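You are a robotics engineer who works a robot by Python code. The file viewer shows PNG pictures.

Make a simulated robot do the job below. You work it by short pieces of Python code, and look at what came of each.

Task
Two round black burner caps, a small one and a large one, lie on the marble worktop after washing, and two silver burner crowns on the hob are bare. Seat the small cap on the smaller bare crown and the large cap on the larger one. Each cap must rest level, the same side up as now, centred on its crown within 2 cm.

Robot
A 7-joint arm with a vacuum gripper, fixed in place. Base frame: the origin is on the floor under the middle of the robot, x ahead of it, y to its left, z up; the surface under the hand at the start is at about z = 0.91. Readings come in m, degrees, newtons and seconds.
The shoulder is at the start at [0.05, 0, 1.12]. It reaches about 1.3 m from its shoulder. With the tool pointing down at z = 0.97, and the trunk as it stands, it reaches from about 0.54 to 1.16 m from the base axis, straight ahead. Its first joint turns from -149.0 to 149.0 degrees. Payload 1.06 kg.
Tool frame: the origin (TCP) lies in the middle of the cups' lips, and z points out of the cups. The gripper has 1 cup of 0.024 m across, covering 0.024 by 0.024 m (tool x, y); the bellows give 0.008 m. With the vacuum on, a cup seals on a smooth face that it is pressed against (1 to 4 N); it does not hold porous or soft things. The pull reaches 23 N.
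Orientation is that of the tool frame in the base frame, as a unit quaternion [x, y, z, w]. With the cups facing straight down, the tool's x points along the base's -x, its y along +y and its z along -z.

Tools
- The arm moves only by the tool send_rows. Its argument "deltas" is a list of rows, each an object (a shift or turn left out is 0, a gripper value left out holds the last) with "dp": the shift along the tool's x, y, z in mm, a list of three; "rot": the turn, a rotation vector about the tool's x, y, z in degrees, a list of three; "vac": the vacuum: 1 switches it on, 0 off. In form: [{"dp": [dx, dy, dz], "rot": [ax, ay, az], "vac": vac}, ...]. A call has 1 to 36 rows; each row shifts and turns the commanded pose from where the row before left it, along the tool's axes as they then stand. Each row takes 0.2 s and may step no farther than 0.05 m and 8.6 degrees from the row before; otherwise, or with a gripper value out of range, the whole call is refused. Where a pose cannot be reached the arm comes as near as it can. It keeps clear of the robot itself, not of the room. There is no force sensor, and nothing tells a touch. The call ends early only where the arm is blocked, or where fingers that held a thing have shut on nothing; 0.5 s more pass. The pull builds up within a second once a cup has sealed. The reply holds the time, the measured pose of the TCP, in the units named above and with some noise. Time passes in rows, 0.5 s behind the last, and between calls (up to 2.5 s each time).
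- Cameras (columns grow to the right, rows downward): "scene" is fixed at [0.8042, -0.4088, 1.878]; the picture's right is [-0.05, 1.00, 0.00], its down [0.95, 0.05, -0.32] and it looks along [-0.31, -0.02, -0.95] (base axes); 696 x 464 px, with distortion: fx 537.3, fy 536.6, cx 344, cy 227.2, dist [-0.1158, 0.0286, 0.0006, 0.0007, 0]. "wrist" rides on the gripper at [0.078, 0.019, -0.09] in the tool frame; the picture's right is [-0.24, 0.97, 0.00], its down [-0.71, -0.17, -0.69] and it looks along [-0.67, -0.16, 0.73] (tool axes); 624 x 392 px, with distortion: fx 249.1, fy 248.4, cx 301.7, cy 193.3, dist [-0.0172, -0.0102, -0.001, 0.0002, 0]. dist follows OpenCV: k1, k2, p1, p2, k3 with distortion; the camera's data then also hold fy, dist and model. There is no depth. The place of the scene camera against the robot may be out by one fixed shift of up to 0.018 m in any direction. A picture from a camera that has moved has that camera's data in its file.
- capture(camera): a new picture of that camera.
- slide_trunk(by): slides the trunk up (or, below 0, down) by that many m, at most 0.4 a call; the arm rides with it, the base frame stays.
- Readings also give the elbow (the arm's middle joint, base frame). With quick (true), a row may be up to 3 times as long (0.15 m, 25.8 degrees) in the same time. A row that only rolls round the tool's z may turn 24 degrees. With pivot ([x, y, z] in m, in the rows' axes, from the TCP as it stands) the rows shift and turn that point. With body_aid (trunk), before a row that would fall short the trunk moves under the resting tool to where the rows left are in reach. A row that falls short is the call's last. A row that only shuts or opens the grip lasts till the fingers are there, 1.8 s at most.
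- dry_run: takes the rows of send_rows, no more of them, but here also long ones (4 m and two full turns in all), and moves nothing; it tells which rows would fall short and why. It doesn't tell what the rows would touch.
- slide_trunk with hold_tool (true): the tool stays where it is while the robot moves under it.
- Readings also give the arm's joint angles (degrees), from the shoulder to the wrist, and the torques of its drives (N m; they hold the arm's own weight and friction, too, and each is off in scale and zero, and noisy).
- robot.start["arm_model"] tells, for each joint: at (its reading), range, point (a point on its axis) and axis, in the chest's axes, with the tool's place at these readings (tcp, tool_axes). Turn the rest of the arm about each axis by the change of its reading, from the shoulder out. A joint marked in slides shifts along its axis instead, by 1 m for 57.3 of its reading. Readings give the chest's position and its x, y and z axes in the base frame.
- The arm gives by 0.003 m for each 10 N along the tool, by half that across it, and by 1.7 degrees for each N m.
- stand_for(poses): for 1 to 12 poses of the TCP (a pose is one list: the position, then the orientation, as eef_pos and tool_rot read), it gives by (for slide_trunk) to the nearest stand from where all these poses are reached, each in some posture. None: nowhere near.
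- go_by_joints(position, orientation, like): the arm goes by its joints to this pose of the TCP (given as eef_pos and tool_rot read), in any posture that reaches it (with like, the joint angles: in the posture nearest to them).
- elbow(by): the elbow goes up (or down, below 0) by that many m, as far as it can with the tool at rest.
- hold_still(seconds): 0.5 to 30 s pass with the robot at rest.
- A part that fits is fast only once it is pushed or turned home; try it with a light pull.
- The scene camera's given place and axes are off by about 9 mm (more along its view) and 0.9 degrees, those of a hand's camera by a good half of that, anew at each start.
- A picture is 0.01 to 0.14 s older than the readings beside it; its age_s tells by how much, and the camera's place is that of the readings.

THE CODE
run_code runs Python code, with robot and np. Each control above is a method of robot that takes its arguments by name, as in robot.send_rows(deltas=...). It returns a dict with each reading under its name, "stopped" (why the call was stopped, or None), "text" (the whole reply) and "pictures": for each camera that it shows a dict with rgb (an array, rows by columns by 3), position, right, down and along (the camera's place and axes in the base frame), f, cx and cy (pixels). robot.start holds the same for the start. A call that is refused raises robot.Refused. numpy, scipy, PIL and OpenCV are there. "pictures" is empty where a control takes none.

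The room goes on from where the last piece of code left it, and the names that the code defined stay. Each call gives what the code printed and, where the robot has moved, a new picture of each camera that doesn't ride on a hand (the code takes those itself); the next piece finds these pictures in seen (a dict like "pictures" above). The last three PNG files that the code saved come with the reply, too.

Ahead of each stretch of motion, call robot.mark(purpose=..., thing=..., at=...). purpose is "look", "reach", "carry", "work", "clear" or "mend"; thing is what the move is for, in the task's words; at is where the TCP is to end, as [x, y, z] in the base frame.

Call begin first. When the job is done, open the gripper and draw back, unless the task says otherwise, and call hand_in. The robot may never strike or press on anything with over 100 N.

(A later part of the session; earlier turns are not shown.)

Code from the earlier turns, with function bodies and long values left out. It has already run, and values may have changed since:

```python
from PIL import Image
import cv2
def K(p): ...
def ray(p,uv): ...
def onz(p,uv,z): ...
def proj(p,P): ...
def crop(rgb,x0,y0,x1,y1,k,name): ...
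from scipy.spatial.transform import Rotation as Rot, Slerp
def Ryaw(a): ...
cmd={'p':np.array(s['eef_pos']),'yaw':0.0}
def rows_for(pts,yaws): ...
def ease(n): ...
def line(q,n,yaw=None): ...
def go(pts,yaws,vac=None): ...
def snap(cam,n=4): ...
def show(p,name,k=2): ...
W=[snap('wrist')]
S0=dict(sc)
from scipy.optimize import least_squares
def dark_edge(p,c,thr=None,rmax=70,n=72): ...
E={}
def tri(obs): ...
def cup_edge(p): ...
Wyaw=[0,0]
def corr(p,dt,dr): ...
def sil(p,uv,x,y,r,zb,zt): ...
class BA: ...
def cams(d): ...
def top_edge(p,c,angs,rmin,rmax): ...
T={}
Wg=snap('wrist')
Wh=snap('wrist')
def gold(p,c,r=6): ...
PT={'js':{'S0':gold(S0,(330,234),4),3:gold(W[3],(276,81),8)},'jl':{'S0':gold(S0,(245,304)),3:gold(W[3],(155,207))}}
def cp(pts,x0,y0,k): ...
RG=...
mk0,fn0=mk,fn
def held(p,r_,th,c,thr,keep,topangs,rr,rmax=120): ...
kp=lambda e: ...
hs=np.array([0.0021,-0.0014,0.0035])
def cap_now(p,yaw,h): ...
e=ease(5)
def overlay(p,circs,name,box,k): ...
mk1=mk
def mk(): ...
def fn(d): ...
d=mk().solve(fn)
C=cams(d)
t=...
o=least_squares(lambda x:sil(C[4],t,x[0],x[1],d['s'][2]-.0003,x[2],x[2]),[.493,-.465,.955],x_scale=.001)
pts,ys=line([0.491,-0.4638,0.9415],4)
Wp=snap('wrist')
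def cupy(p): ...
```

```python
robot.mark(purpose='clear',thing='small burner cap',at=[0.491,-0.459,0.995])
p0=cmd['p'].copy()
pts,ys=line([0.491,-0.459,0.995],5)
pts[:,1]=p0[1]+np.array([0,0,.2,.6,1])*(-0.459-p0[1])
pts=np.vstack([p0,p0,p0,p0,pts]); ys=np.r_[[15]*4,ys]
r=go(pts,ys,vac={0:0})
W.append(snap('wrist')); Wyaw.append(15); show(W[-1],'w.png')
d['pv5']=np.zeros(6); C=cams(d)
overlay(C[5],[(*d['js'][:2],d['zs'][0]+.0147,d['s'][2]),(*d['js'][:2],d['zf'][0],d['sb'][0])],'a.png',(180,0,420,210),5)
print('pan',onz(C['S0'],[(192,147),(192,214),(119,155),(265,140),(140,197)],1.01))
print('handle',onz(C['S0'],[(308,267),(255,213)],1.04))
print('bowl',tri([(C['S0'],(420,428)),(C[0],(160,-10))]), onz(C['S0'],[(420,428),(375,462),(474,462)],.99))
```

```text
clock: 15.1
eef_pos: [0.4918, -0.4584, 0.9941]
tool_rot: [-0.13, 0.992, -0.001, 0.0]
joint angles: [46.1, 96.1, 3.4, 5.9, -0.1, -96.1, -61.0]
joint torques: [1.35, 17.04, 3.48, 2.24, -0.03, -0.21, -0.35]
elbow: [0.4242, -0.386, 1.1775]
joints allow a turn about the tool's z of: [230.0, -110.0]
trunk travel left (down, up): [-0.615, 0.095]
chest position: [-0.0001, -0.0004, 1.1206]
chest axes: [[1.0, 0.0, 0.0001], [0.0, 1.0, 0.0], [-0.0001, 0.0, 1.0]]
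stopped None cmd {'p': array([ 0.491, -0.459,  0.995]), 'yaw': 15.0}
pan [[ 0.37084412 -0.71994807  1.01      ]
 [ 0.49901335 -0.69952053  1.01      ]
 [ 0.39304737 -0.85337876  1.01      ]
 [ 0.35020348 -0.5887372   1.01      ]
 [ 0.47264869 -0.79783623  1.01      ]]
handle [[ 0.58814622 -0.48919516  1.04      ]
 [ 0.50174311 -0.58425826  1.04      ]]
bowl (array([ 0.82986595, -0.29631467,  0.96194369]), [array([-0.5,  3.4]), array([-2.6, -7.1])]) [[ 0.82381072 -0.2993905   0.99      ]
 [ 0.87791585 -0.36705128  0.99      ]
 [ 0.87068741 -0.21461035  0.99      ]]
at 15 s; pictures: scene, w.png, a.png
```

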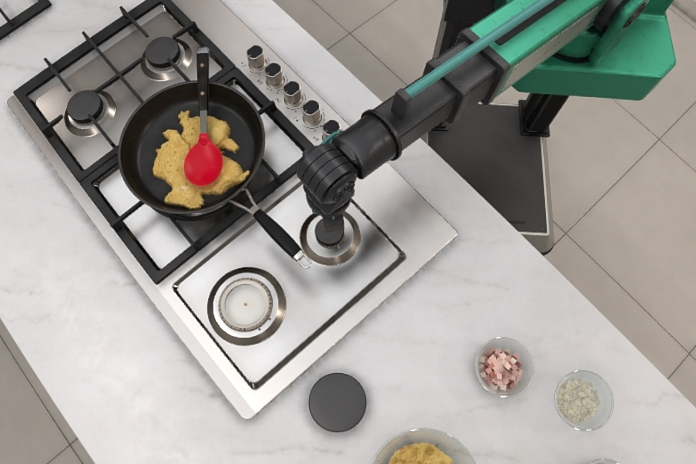

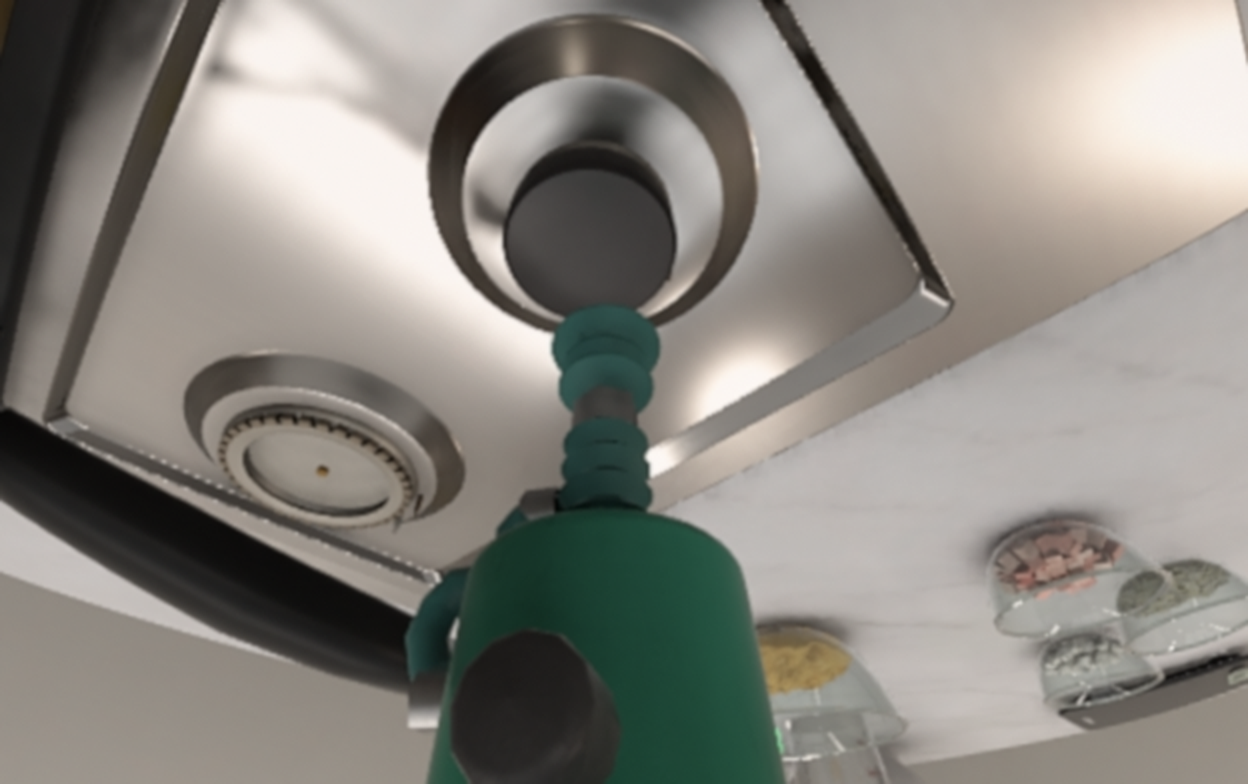

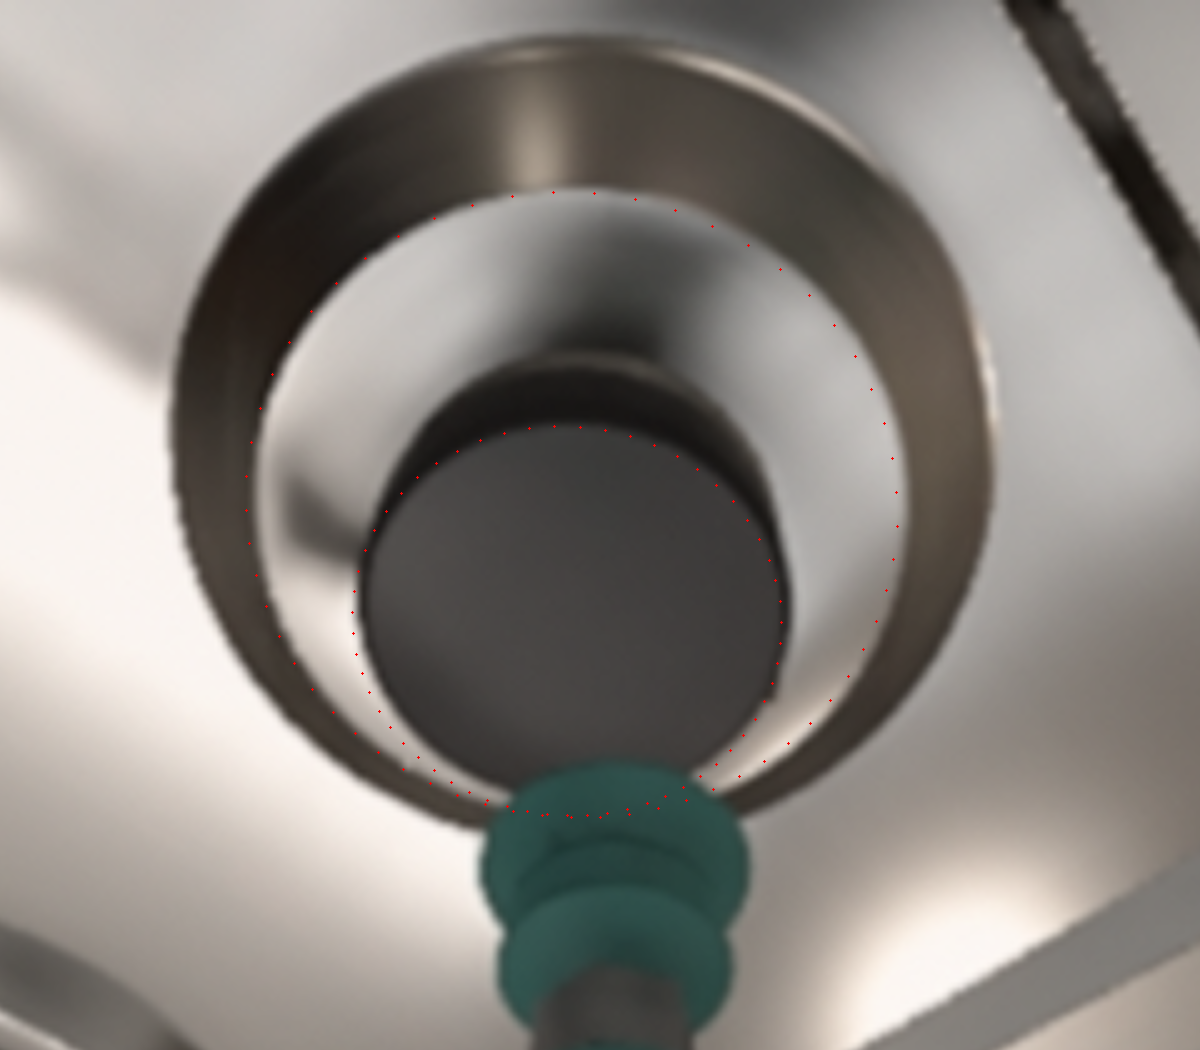

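```python
def bez(P,n):
    P=np.array(P,float); u=np.linspace(0,1,400)[:,None]
    B=(1-u)**3*P[0]+3*(1-u)**2*u*P[1]+3*(1-u)*u**2*P[2]+u**3*P[3]
    L=np.r_[0,np.cumsum(np.linalg.norm(np.diff(B,axis=0),axis=1))]; e=ease(n)
    return np.stack([np.interp(e*L[-1],L,B[:,i]) for i in range(3)],1),e
HA,HB=np.array([.48,-.607]),np.array([.588,-.489])
def hd(q):
    t=np.clip((q-HA)@(HB-HA)/((HB-HA)@(HB-HA)),0,1); return np.linalg.norm(q-HA-t*(HB-HA))
def clear(pts,ys):
    for q,a in zip(pts,ys):
        Z=Rot.from_euler('z',a,degrees=True); cam=(q+Z.apply([-.078,.019,0]))[:2]; blk=(q+Z.apply([.05,0,0]))[:2]
        print(q.round(3),round(a),'handle: tcp %.3f cam %.3f blk %.3f | pan cam %.3f | bowl blk %.3f'%(hd(q[:2]),hd(cam),hd(blk),np.linalg.norm(cam-[.371,-.72])-.135,np.linalg.norm(blk-[.905,-.287])-.085))
pts,e=bez([cmd['p'],[0.53,-0.35,1.01],[0.74,-0.39,1.04],[0.7897,-0.4315,0.952]],14)
u=np.clip((np.arange(1,15)-5)/9,0,1); ys=15+35*(1-np.cos(np.pi*u))/2
clear(pts,ys)
dr=robot.dry_run(deltas=rows_for(pts,ys)); print(dr['text'])
if 'every row' in dr['text'] and min(hd(q[:2]) for q in pts)>0.08:
    robot.mark(purpose='reach',thing='large burner cap',at=[0.790,-0.4315,0.921])
    r=go(pts,ys)
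    W.append(snap('wrist')); Wyaw.append(50); show(W[-1],'w.png')
```

```text
[ 0.493 -0.455  0.996] 15 handle: tcp 0.093 cam 0.151 blk 0.067 | pan cam 0.131 | bowl blk 0.311
[ 0.498 -0.443  0.997] 15 handle: tcp 0.097 cam 0.155 blk 0.072 | pan cam 0.144 | bowl blk 0.301
[ 0.511 -0.427  1.001] 15 handle: tcp 0.099 cam 0.157 blk 0.080 | pan cam 0.162 | bowl blk 0.283
[ 0.533 -0.41   1.005] 15 handle: tcp 0.096 cam 0.152 blk 0.092 | pan cam 0.184 | bowl blk 0.257
[ 0.563 -0.397  1.009] 15 handle: tcp 0.095 cam 0.138 blk 0.107 | pan cam 0.205 | bowl blk 0.224
[ 0.599 -0.39   1.012] 16 handle: tcp 0.099 cam 0.118 blk 0.127 | pan cam 0.224 | bowl blk 0.188
[ 0.638 -0.389  1.012] 19 handle: tcp 0.112 cam 0.097 blk 0.152 | pan cam 0.239 | bowl blk 0.150
[ 0.677 -0.392  1.009] 24 handle: tcp 0.132 cam 0.083 blk 0.179 | pan cam 0.252 | bowl blk 0.116
[ 0.713 -0.399  1.002] 29 handle: tcp 0.154 cam 0.083 blk 0.204 | pan cam 0.264 | bowl blk 0.087
[ 0.743 -0.408  0.992] 36 handle: tcp 0.175 cam 0.096 blk 0.225 | pan cam 0.275 | bowl blk 0.067
[ 0.766 -0.417  0.978] 41 handle: tcp 0.192 cam 0.112 blk 0.240 | pan cam 0.284 | bowl blk 0.055
[ 0.78  -0.425  0.965] 46 handle: tcp 0.203 cam 0.126 blk 0.248 | pan cam 0.290 | bowl blk 0.051
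[ 0.788 -0.43   0.955] 49 handle: tcp 0.208 cam 0.135 blk 0.252 | pan cam 0.292 | bowl blk 0.050
[ 0.79  -0.432  0.952] 50 handle: tcp 0.210 cam 0.137 blk 0.253 | pan cam 0.293 | bowl blk 0.050
every row is in reach
clock: 18.2
eef_pos: [0.788, -0.4304, 0.9522]
tool_rot: [-0.423, 0.906, 0.001, 0.002]
joint angles: [30.3, 91.7, 9.6, 11.9, 0.3, -91.6, -80.2]
joint torques: [1.34, 23.87, -0.32, 0.5, 0.21, -0.32, -0.23]
elbow: [0.7004, -0.3847, 1.1438]
joints allow a turn about the tool's z of: [250.0, -90.0]
trunk travel left (down, up): [-0.615, 0.095]
chest position: [-0.0, -0.0005, 1.1206]
chest axes: [[1.0, 0.0, 0.0], [0.0, 1.0, 0.0001], [0.0, -0.0001, 1.0]]
stopped None cmd {'p': array([ 0.7897, -0.4315,  0.952 ]), 'yaw': 50.0}
at 18 s; pictures: scene, w.png
```

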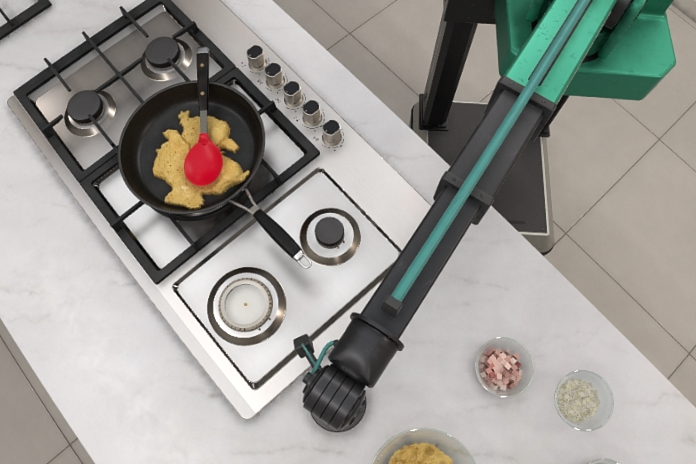

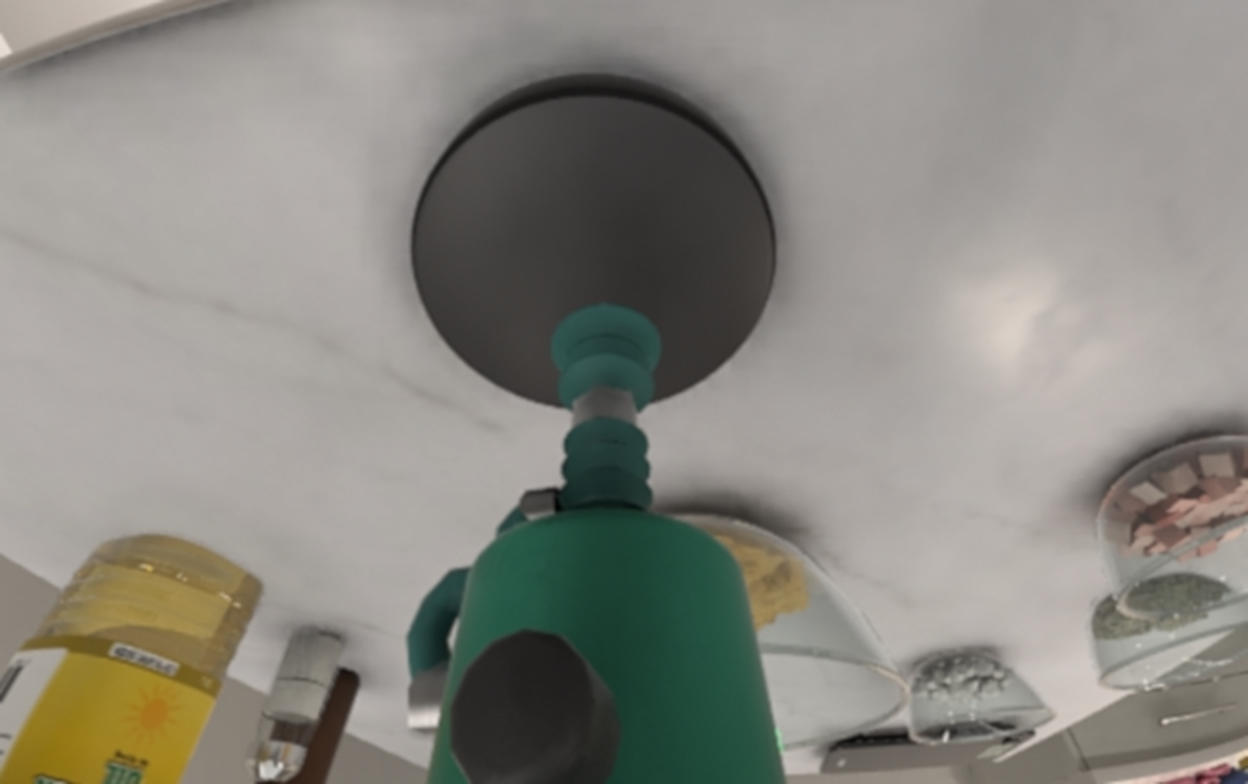

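```python
e=dark_edge(W[6],(297,122),95,rmax=110); e=e[(np.abs(e[:,0]-302)>35)|(e[:,1]<120)]
E['l',6]=e; T['l',6]=top_edge(W[6],(297,125),np.linspace(235,305,16),70,86)
PT['jl'][5]=gold(W[5],(161,235))
d=mk().solve(fn); C=cams(d)
print(d['pv6'].round(4)); print('tcp by camera',cap_now(W[6],50,np.zeros(3))+d['pv6'][:3])
o=least_squares(lambda x:np.r_[sil(C['T'],e,x[0],x[1],d['l'][2],x[2]-x[3],x[2]),sil(C['T'],T['l',6],x[0],x[1],d['l'][2]-.0005,x[2],x[2])],[0,0,-.028,.014],x_scale=.001)
print(o.x, Rot.from_euler('z',50,degrees=True).apply(o.x[:3]))
```

```text
st [-0.0032 -0.0085 -0.0108] +- [0.0059 0.0056 0.0028]
sr [-0.003   0.0084  0.0097] +- [0.0057 0.0062 0.0021]
wt [ 0.0072 -0.0021 -0.0005] +- [0.001  0.0004 0.0013]
wr [-0.0021 -0.0055  0.0002] +- [0.0019 0.0022 0.0021]
s [ 0.6513 -0.2311  0.0264  0.9223] +- [0.001  0.0004 0.0002 0.0014]
l [ 0.7917 -0.4323  0.0487  0.922 ] +- [0.0009 0.0005 0.0002 0.0013]
zb [0.9076] +- [0.0013]
cup [0.0123 0.0002] +- [0.0002 0.0007]
js [ 0.4941 -0.4645  0.9231] +- [0.0011 0.0004 0.0018]
jl [ 0.6339 -0.6066  0.9235] +- [0.0012 0.0006 0.0015]
zs [0.9285] +- [0.0017]
zl [0.9269] +- [0.0016]
so [0.0212] +- [0.0002]
si [0.0137] +- [0.0002]
li [0.0372] +- [0.0003]
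lo [0.043] +- [0.02]
sb [0.0441] +- [0.0002]
zf [0.9198] +- [0.0016]
lb [0.06] +- [0.02]
{('s', 'S0'): 0.16, ('l', 'S0'): 0.34, ('s', 1): 0.22, ('l', 1): 0.43, ('l', 0): 0.1, ('s', 2): 0.34, ('l', 2): 0.58, ('l', 6): 0.52, ('t', 's', 2): 0.42, ('t', 's', 1): 0.47, ('t', 'l', 1): 0.11, ('t', 'l', 2): 0.23, ('t', 'l', 6): 0.81, 'cup': 0.09, 'pos': 0.0, ('js', 'S0'): 0.28, ('js', 3): 0.4, ('jl', 'S0'): 0.14, ('jl', 3): 0.53, ('jl', 4): 0.62, ('jl', 5): 0.39, ('so', 3): 0.49, ('si', 3): 0.61, ('so', 'S0'): 0.45, ('si', 'S0'): 0.33, ('li', 3): 0.51, ('li', 'S0'): 0.37, ('sb', 4): 0.85, ('sb', 3): 0.49, ('sb', 'S0'): 0.22}
[-0.0001  0.0002  0.0003  0.0003 -0.0001  0.0001]
tcp by camera [ 0.78807254 -0.43113652  0.94937315]
[ 0.00146392 -0.00356065 -0.028214    0.01937618] [ 0.0036686  -0.00116732 -0.028214  ]
at 18 s; pictures: none, as the robot has not moved
```

```python
robot.mark(purpose='reach',thing='large burner cap',at=[0.7925,-0.4325,0.9202])
pts,ys=line([0.7925,-0.4325,0.9202],5)
pts[:,:2]=cmd['p'][:2]+np.r_[ease(3),1,1][:,None]*(pts[-1,:2]-cmd['p'][:2])
pts=np.vstack([pts,pts[-1],pts[-1]]); ys=np.r_[ys,ys[-1],ys[-1]]
r=go(pts,ys,vac={4:1})
Wg2=snap('wrist'); show(Wg2,'w.png'); print(Wg2['position'],cupy(Wg2))
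kp2=lambda e:(np.abs(e[:,0]-302)>60)|(e[:,1]<150)
held(Wg2,d['l'][2],.0145,(301,160),85,lambda e:e[:,1]<225,np.linspace(235,305,15),(60,85),rmax=135)
```

```text
clock: 19.7
eef_pos: [0.7926, -0.433, 0.921]
tool_rot: [-0.422, 0.906, 0.001, 0.002]
joint angles: [30.3, 89.6, 9.7, 12.0, 0.2, -89.6, -80.2]
joint torques: [0.99, 1.78, -0.15, 0.12, -0.09, -0.49, -0.19]
elbow: [0.7041, -0.3821, 1.1156]
joints allow a turn about the tool's z of: [250.0, -90.0]
trunk travel left (down, up): [-0.615, 0.095]
chest position: [-0.0002, -0.0002, 1.1206]
chest axes: [[1.0, 0.0001, 0.0002], [-0.0001, 1.0, -0.0002], [-0.0002, 0.0002, 1.0]]
stopped None cmd {'p': array([ 0.7925, -0.4325,  0.9202]), 'yaw': 50.0}
[ 0.7264 -0.4799  1.0084] 157.94366197183098
held x,y,ztop,thick [0.002  0.001  0.0037 0.0247] 54 4.26
at 20 s; pictures: scene, w.png
```

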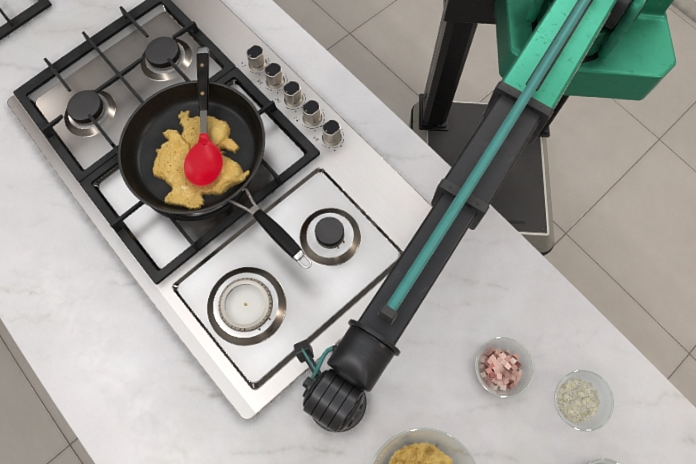

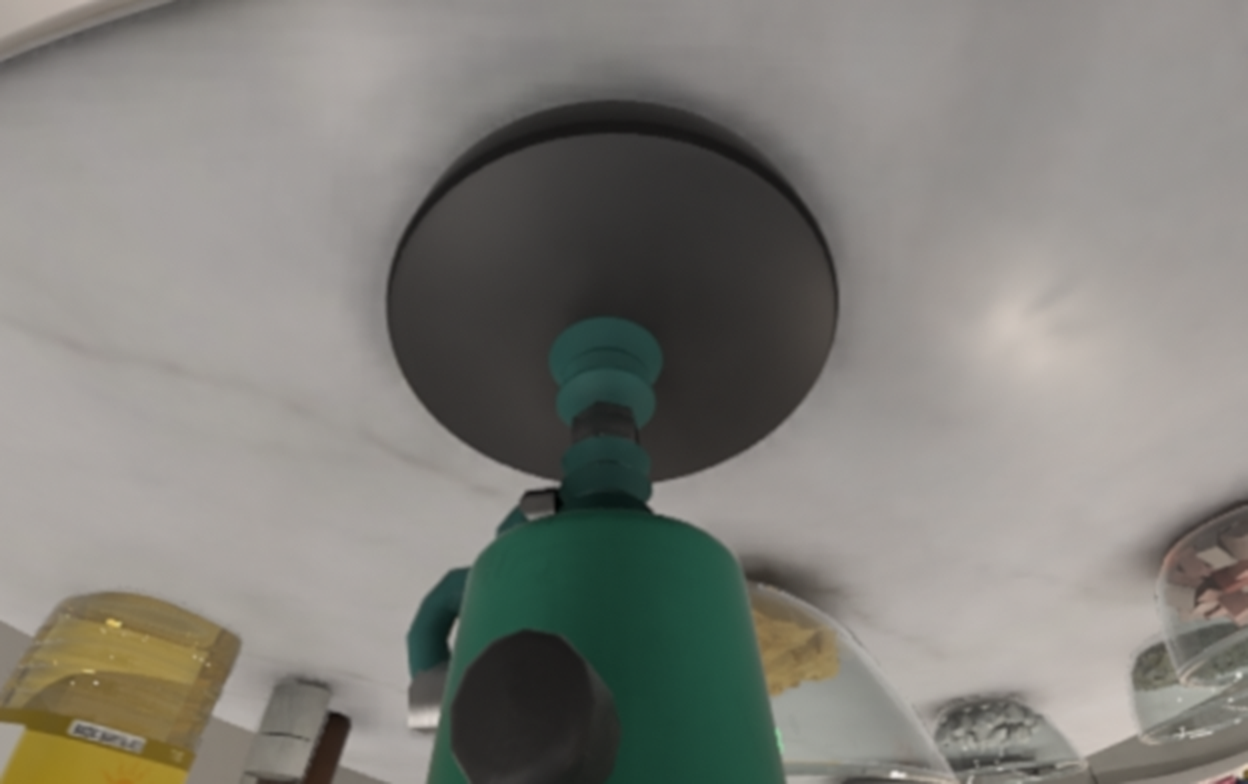

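```python
robot.mark(purpose='carry',thing='large burner cap',at=[0.635,-0.608,0.942])
pts,ys=line([0.790,-0.436,0.972],6)
r=go(pts,ys)
Wh2=snap('wrist'); show(Wh2,'w.png'); print(Wh2['position'],cupy(Wh2))
hl=held(Wh2,d['l'][2],.0145,(305,140),105,lambda e:(e[:,1]<150)|(np.abs(e[:,0]-302)>45),np.linspace(235,305,15),(60,88),rmax=135)
```

```text
clock: 21.3
eef_pos: [0.7914, -0.4351, 0.972]
tool_rot: [-0.422, 0.906, 0.001, 0.002]
joint angles: [30.5, 93.0, 9.8, 12.0, 0.2, -93.0, -80.4]
joint torques: [1.4, 6.21, -0.21, -0.66, 0.09, -0.28, -0.13]
elbow: [0.7052, -0.389, 1.1622]
joints allow a turn about the tool's z of: [250.0, -90.0]
trunk travel left (down, up): [-0.615, 0.095]
chest position: [0.0001, -0.0005, 1.1206]
chest axes: [[1.0, 0.0, -0.0001], [0.0, 1.0, 0.0001], [0.0001, -0.0001, 1.0]]
stopped None cmd {'p': array([ 0.79 , -0.436,  0.972]), 'yaw': 50.0}
[ 0.7249 -0.4847  1.0594] 156.6421686746988
held x,y,ztop,thick [0.0005 0.0012 0.0033 0.0166] 62 1.1
at 21 s; pictures: scene, w.png
```

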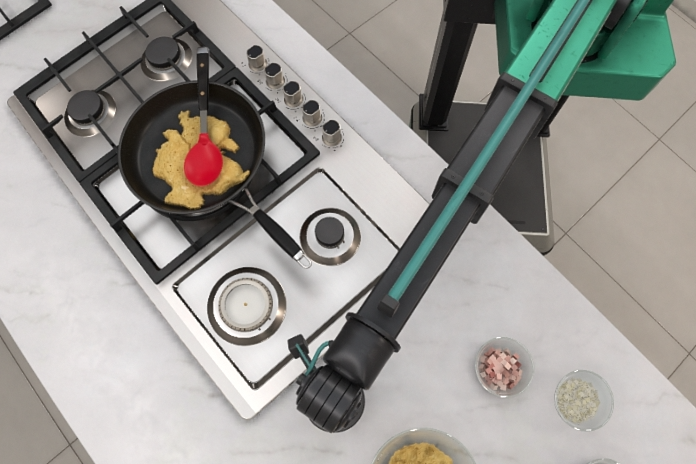

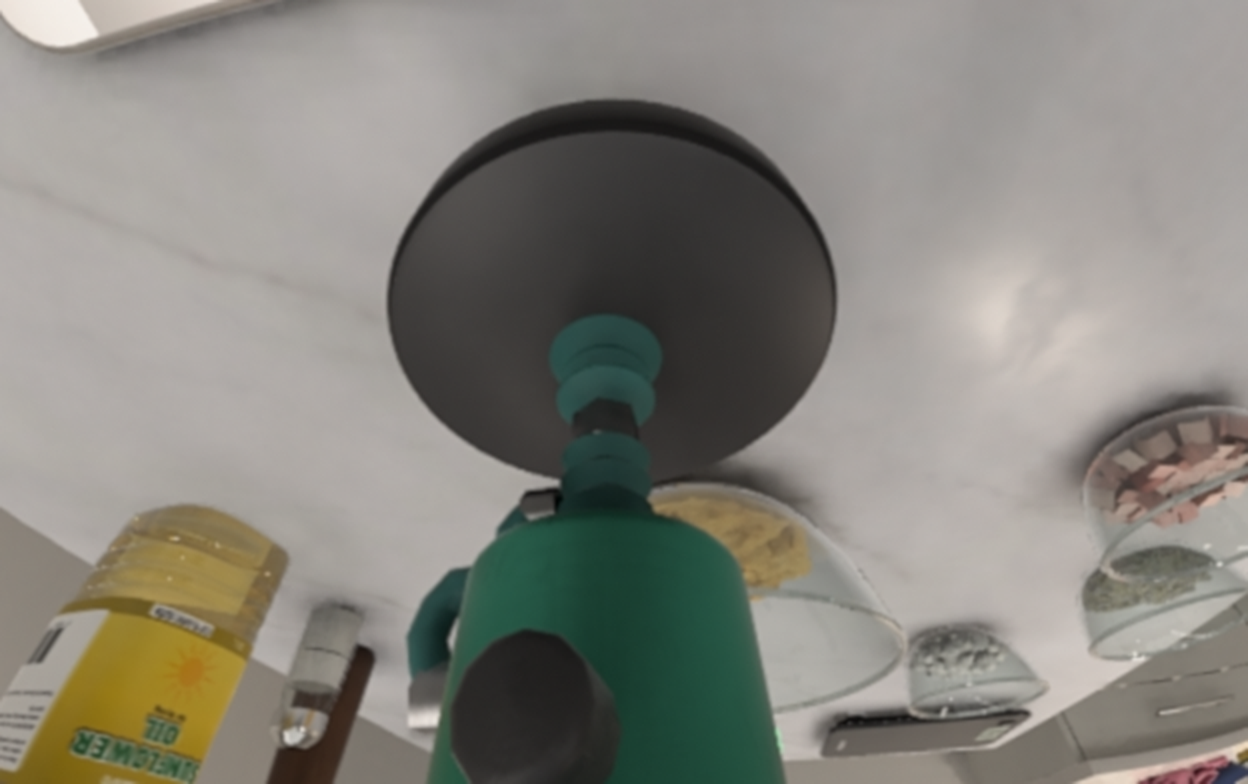

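```python
off=Rot.from_euler('z',50,degrees=True).apply([hl[0],hl[1],0])[:2]
txy=d['jl'][:2]-off; print(txy)
pts,e=bez([cmd['p'],[0.775,-0.46,1.005],[txy[0]+.015,txy[1]+.01,1.015],[*txy,0.958]],14); ys=np.full(14,50.)
clear(pts,ys)
dr=robot.dry_run(deltas=rows_for(pts,ys)); print(dr['text'])
if 'every row' in dr['text']:
    robot.mark(purpose='carry',thing='large burner cap',at=[float(txy[0]),float(txy[1]),0.942])
    r=go(pts,ys)
    W.append(snap('wrist')); Wyaw.append(50); show(W[-1],'w.png'); print(cupy(W[7]))
    d['pv7']=np.zeros(6); C=cams(d)
    crop(W[7]['rgb'],140,0,460,260,4,'a.png')
```

```text
[ 0.63449974 -0.60771413]
[ 0.789 -0.438  0.974] 50 handle: tcp 0.207 cam 0.136 blk 0.250 | pan cam 0.289 | bowl blk 0.055
[ 0.784 -0.444  0.98 ] 50 handle: tcp 0.201 cam 0.132 blk 0.243 | pan cam 0.282 | bowl blk 0.063
[ 0.776 -0.455  0.986] 50 handle: tcp 0.191 cam 0.124 blk 0.232 | pan cam 0.269 | bowl blk 0.077
[ 0.764 -0.469  0.991] 50 handle: tcp 0.177 cam 0.114 blk 0.216 | pan cam 0.251 | bowl blk 0.096
[ 0.748 -0.487  0.995] 50 handle: tcp 0.160 cam 0.106 blk 0.197 | pan cam 0.229 | bowl blk 0.119
[ 0.731 -0.507  0.998] 50 handle: tcp 0.144 cam 0.102 blk 0.176 | pan cam 0.204 | bowl blk 0.145
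[ 0.712 -0.527  0.999] 50 handle: tcp 0.130 cam 0.102 blk 0.156 | pan cam 0.177 | bowl blk 0.173
[ 0.693 -0.548  0.997] 50 handle: tcp 0.121 cam 0.102 blk 0.139 | pan cam 0.151 | bowl blk 0.201
[ 0.675 -0.567  0.994] 50 handle: tcp 0.117 cam 0.102 blk 0.126 | pan cam 0.127 | bowl blk 0.227
[ 0.66  -0.584  0.987] 50 handle: tcp 0.117 cam 0.101 blk 0.118 | pan cam 0.106 | bowl blk 0.250
[ 0.647 -0.596  0.979] 50 handle: tcp 0.116 cam 0.100 blk 0.114 | pan cam 0.090 | bowl blk 0.268
[ 0.639 -0.604  0.969] 50 handle: tcp 0.115 cam 0.100 blk 0.113 | pan cam 0.080 | bowl blk 0.279
[ 0.635 -0.607  0.961] 50 handle: tcp 0.115 cam 0.099 blk 0.113 | pan cam 0.075 | bowl blk 0.283
[ 0.634 -0.608  0.958] 50 handle: tcp 0.114 cam 0.099 blk 0.112 | pan cam 0.074 | bowl blk 0.285
every row is in reach
clock: 24.3
eef_pos: [0.6338, -0.6083, 0.9572]
tool_rot: [-0.422, 0.906, 0.001, 0.002]
joint angles: [46.2, 92.1, 9.4, 11.5, 0.2, -92.1, -96.1]
joint torques: [1.81, 7.05, -0.64, -0.52, 0.24, -0.24, -0.31]
elbow: [0.567, -0.536, 1.1469]
joints allow a turn about the tool's z of: [260.0, -70.0]
trunk travel left (down, up): [-0.615, 0.095]
chest position: [0.0001, -0.0005, 1.1206]
chest axes: [[1.0, 0.0, -0.0001], [0.0, 1.0, 0.0001], [0.0001, -0.0001, 1.0]]
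stopped None cmd {'p': array([ 0.63449974, -0.60771413,  0.958     ]), 'yaw': 50.0}
154.0390350877193
at 24 s; pictures: scene, w.png, a.png
```

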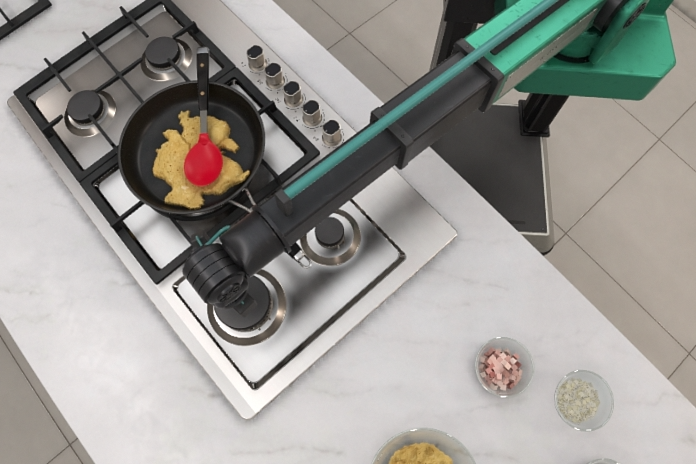

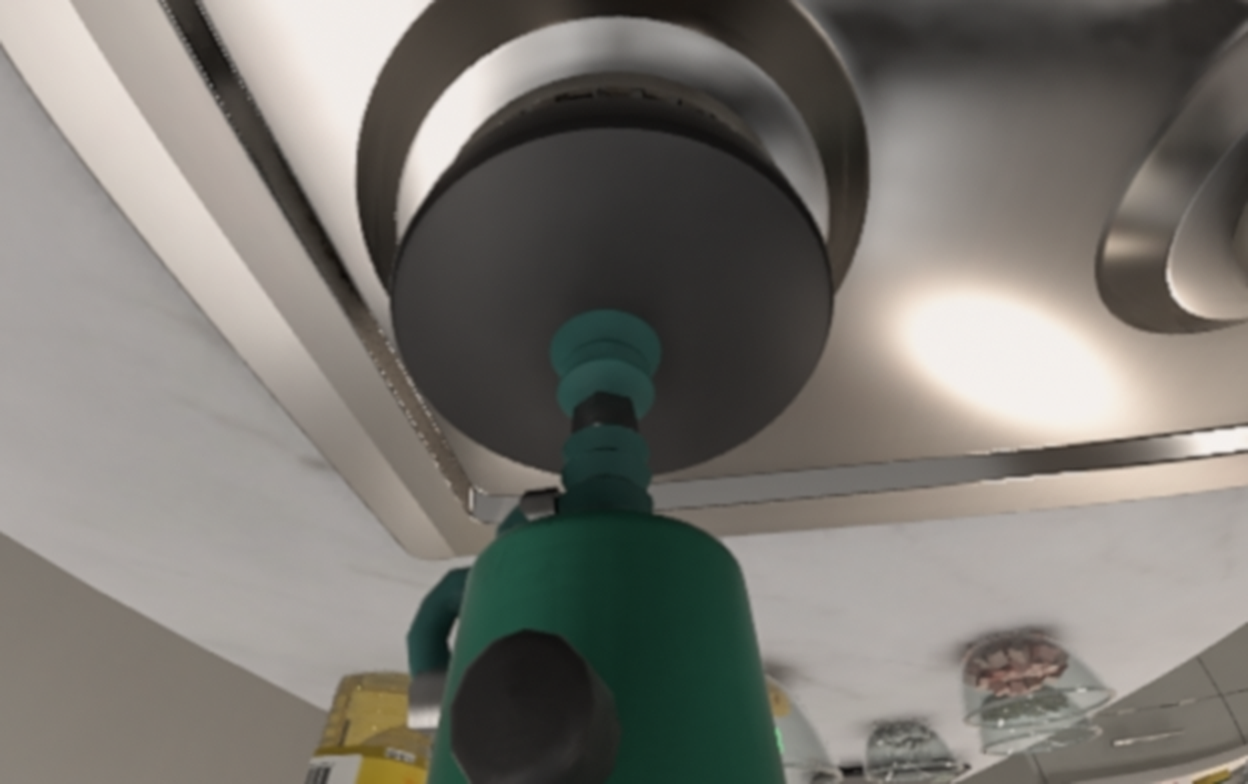

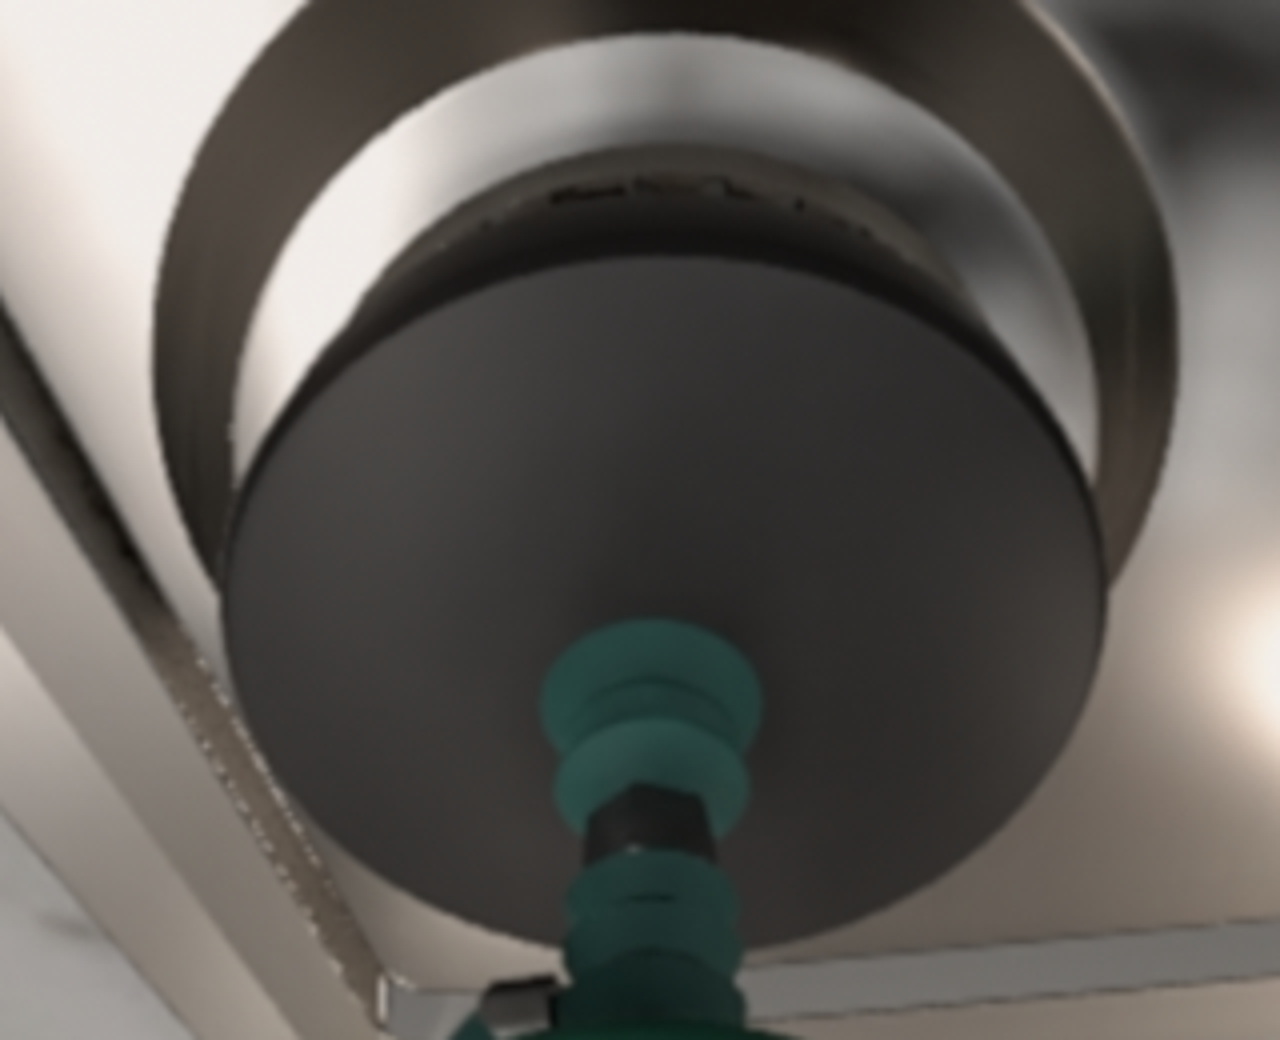

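```python
RG['lb',7]=cp([(670,32),(520,57),(400,118),(300,215),(250,315),(232,430),(820,57),(940,122),(1035,220),(1083,320),(1099,430)],140,0,4)
RG['lb','S0']=cp([(398,576),(161,812),(618,800),(385,1036)],190,190,7)
RG['lb',4]=cp([(128,340),(200,240),(400,200),(600,228),(800,290),(1000,420),(1068,540)],60,200,7)
RG['lb',3]=cp([(122,370),(200,245),(370,203),(600,248),(800,375),(906,555)],80,135,7)
d=mk().solve(fn); C=cams(d)
t=cp([(660,254),(500,281),(360,355),(820,279),(960,348),(222,600),(1107,600),(260,740),(350,855),(480,926),(850,926),(980,850),(1070,735)],140,0,4)
o=least_squares(lambda x:sil(C[7],t,x[0],x[1],d['l'][2]-.0003,x[2],x[2]),[.634,-.607,.958],x_scale=.001)
print('cap top',o.x,o.fun.round(1)); print('gap',o.x[2]-(d['l'][3]-d['zb'][0])-d['zl'][0],'offset',o.x[:2]-d['jl'][:2])
```

```text
st [-0.0033 -0.009  -0.0103] +- [0.0057 0.0054 0.0028]
sr [-0.0028  0.0091  0.0084] +- [0.0055 0.006  0.0019]
wt [ 0.0069 -0.0019  0.    ] +- [0.0009 0.0003 0.0012]
wr [-0.0027 -0.0045 -0.0006] +- [0.0018 0.0021 0.0018]
s [ 0.6508 -0.2311  0.0264  0.9228] +- [0.0009 0.0004 0.0002 0.0013]
l [ 0.7909 -0.4325  0.0487  0.9225] +- [0.0008 0.0005 0.0002 0.0012]
zb [0.9081] +- [0.0012]
cup [0.0124 0.0001] +- [0.0002 0.0007]
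js [ 0.4933 -0.4644  0.9242] +- [0.0009 0.0004 0.0016]
jl [ 0.6328 -0.6064  0.9243] +- [0.0009 0.0005 0.0013]
zs [0.9297] +- [0.0015]
zl [0.9278] +- [0.0014]
so [0.0211] +- [0.0002]
si [0.0137] +- [0.0002]
li [0.0371] +- [0.0003]
lo [0.043] +- [0.02]
sb [0.0439] +- [0.0002]
zf [0.9209] +- [0.0013]
lb [0.059] +- [0.0003]
{('s', 'S0'): 0.16, ('l', 'S0'): 0.36, ('s', 1): 0.22, ('l', 1): 0.44, ('l', 0): 0.1, ('s', 2): 0.34, ('l', 2): 0.57, ('l', 6): 0.52, ('t', 's', 2): 0.42, ('t', 's', 1): 0.47, ('t', 'l', 1): 0.11, ('t', 'l', 2): 0.24, ('t', 'l', 6): 0.83, 'cup': 0.09, 'pos': 0.0, ('js', 'S0'): 0.15, ('js', 3): 0.4, ('jl', 'S0'): 0.15, ('jl', 3): 0.32, ('jl', 4): 0.24, ('jl', 5): 0.39, ('so', 3): 0.5, ('si', 3): 0.6, ('so', 'S0'): 0.42, ('si', 'S0'): 0.36, ('li', 3): 0.56, ('li', 'S0'): 0.36, ('sb', 4): 0.88, ('sb', 3): 0.54, ('sb', 'S0'): 0.33, ('lb', 7): 0.23, ('lb', 'S0'): 0.34, ('lb', 4): 0.7, ('lb', 3): 0.62}
cap top [ 0.63301037 -0.60663671  0.95765085] [ 0.2  0.2  0.2 -0.4 -0.6  0.9  0.6 -0.8  0.2 -0.7  0.7  0.1 -0.6]
gap 0.015414012382353959 offset [ 0.00021015 -0.00018912]
at 24 s; pictures: none, as the robot has not moved
```

```python
robot.mark(purpose='carry',thing='large burner cap',at=[0.6343,-0.6075,0.9415])
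pts,ys=line([0.6343,-0.6075,0.9415],5)
r=go(pts,ys)
Wp2=snap('wrist'); crop(Wp2['rgb'],140,0,460,260,4,'a.png'); print(W[7]['position'],Wp2['position'],cupy(Wp2))
```

```text
clock: 25.6
eef_pos: [0.6335, -0.6086, 0.9442]
tool_rot: [-0.422, 0.907, -0.002, -0.001]
joint angles: [46.1, 91.1, 9.4, 11.5, 0.0, -91.1, -96.1]
joint torques: [2.53, 1.07, -1.74, -0.96, 0.03, -0.35, -0.27]
elbow: [0.5657, -0.5419, 1.1356]
joints allow a turn about the tool's z of: [260.0, -70.0]
trunk travel left (down, up): [-0.615, 0.095]
chest position: [-0.0003, -0.0001, 1.1207]
chest axes: [[1.0, 0.0, 0.0003], [0.0, 1.0, -0.0003], [-0.0003, 0.0003, 1.0]]
stopped None cmd {'p': array([ 0.6343, -0.6075,  0.9415]), 'yaw': 50.0}
[ 0.5686 -0.6553  1.0455] [ 0.5676 -0.6559  1.032 ] 153.66029411764706
at 26 s; pictures: scene, a.png
```

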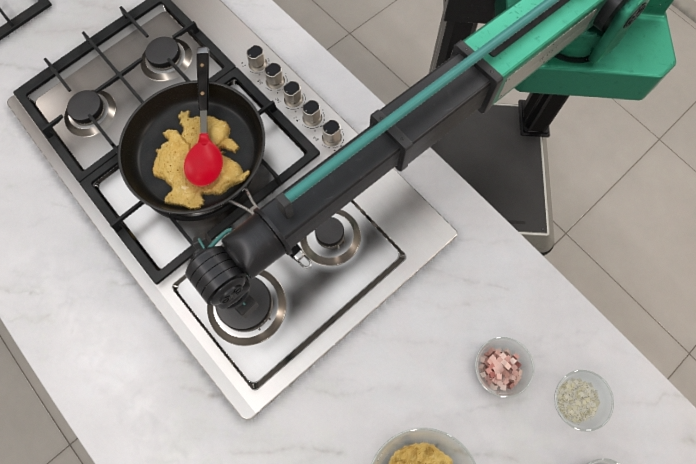

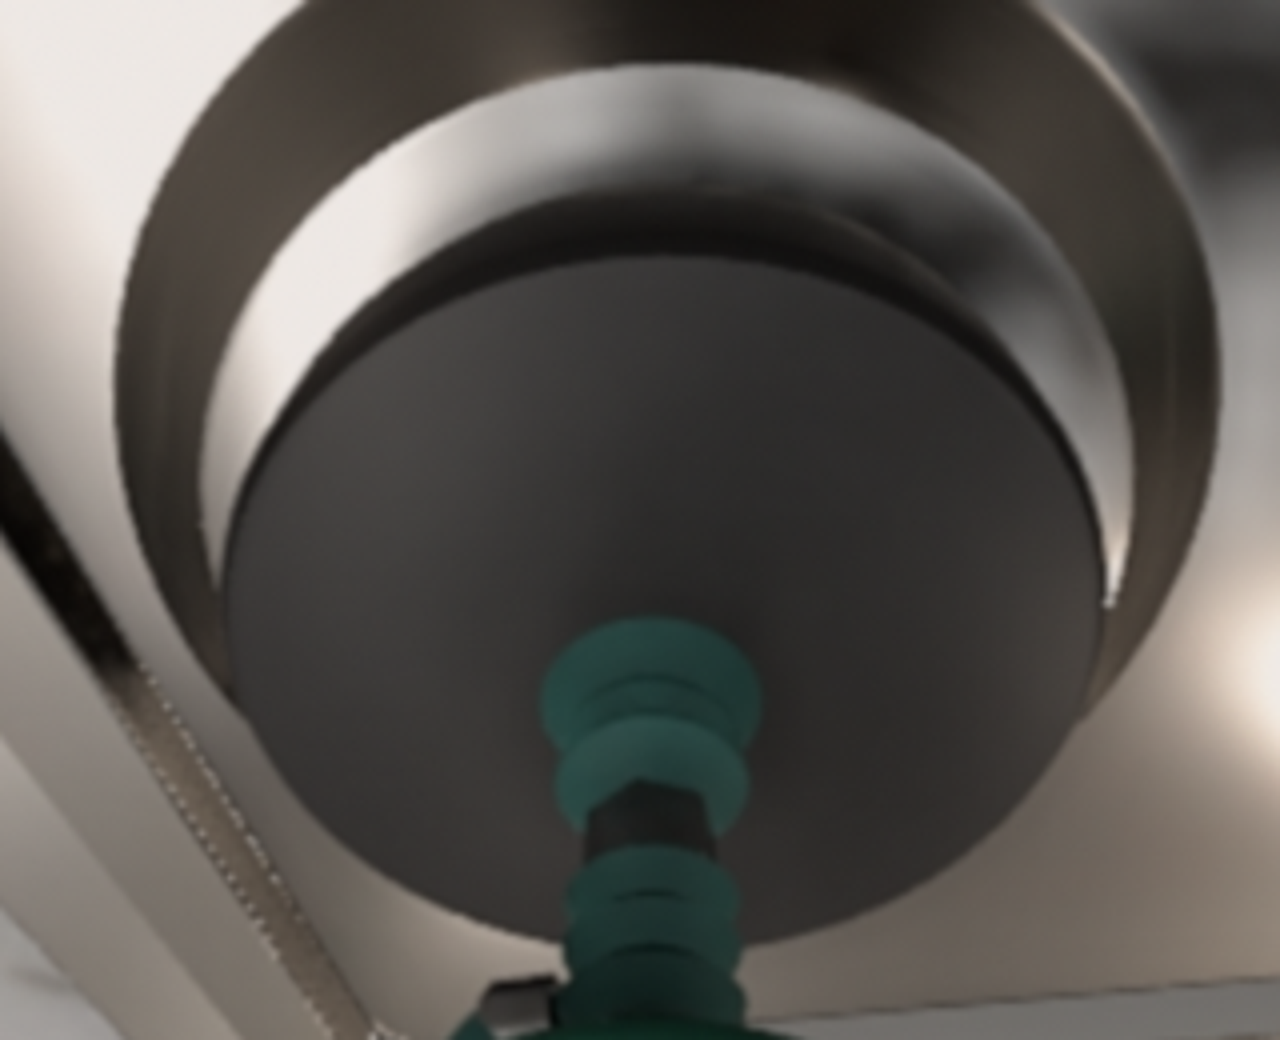

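```python
robot.mark(purpose='clear',thing='large burner cap',at=[0.6343,-0.6075,1.10])
p0=cmd['p'].copy()
pts,ys=line([0.6343,-0.6075,1.10],9)
pts=np.vstack([p0,p0,p0,p0,pts]); ys=np.r_[[50]*4,ys]
r=go(pts,ys,vac={0:0})
W.append(snap('wrist')); Wyaw.append(50)
d['pv8']=np.zeros(6); C=cams(d)
S2=snap('scene'); Sc=corr(S2,d['st'],d['sr'])
circ=[(*d['js'][:2],.944,d['s'][2]),(*d['jl'][:2],.944,d['l'][2]),(*d['jl'][:2],d['zf'][0],d['lb'][0]),(*d['js'][:2],d['zf'][0],d['sb'][0])]
overlay(Sc,circ,'a.png',(190,190,380,360),6); overlay(C[8],circ,'w.png',(200,0,624,250),3)
Image.fromarray(np.clip(np.abs(S2['rgb'].astype(int)-S0['rgb'])*3,0,255).astype(np.uint8)).resize((1392,928)).save('b.png')
for n,c in (('s',(329,231)),('l',(243,302))):
    e=dark_edge(S2,c,130,rmax=40)
    o=least_squares(lambda x:sil(Sc,e,x[0],x[1],d[n][2],.925,.944),d['j'+n][:2],loss='cauchy',f_scale=.5,x_scale=.001)
    print(n,'offset mm',((o.x-d['j'+n][:2])*1000).round(1))
```

```text
clock: 29.1
eef_pos: [0.6351, -0.6064, 1.1001]
tool_rot: [-0.422, 0.907, -0.002, -0.001]
joint angles: [46.0, 101.6, 9.9, 11.9, 0.0, -101.5, -96.0]
joint torques: [1.8, 23.75, 6.43, 4.59, 0.21, -0.23, -0.23]
elbow: [0.5669, -0.5371, 1.2732]
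joints allow a turn about the tool's z of: [260.0, -70.0]
trunk travel left (down, up): [-0.615, 0.095]
chest position: [-0.0, -0.0005, 1.1206]
chest axes: [[1.0, 0.0, 0.0], [0.0, 1.0, 0.0], [0.0, 0.0, 1.0]]
stopped None cmd {'p': array([ 0.6343, -0.6075,  1.1   ]), 'yaw': 50.0}
s offset mm [-0.6 -0.7]
l offset mm [ 0.3 -0.1]
at 29 s; pictures: scene, a.png, w.png, b.png
```

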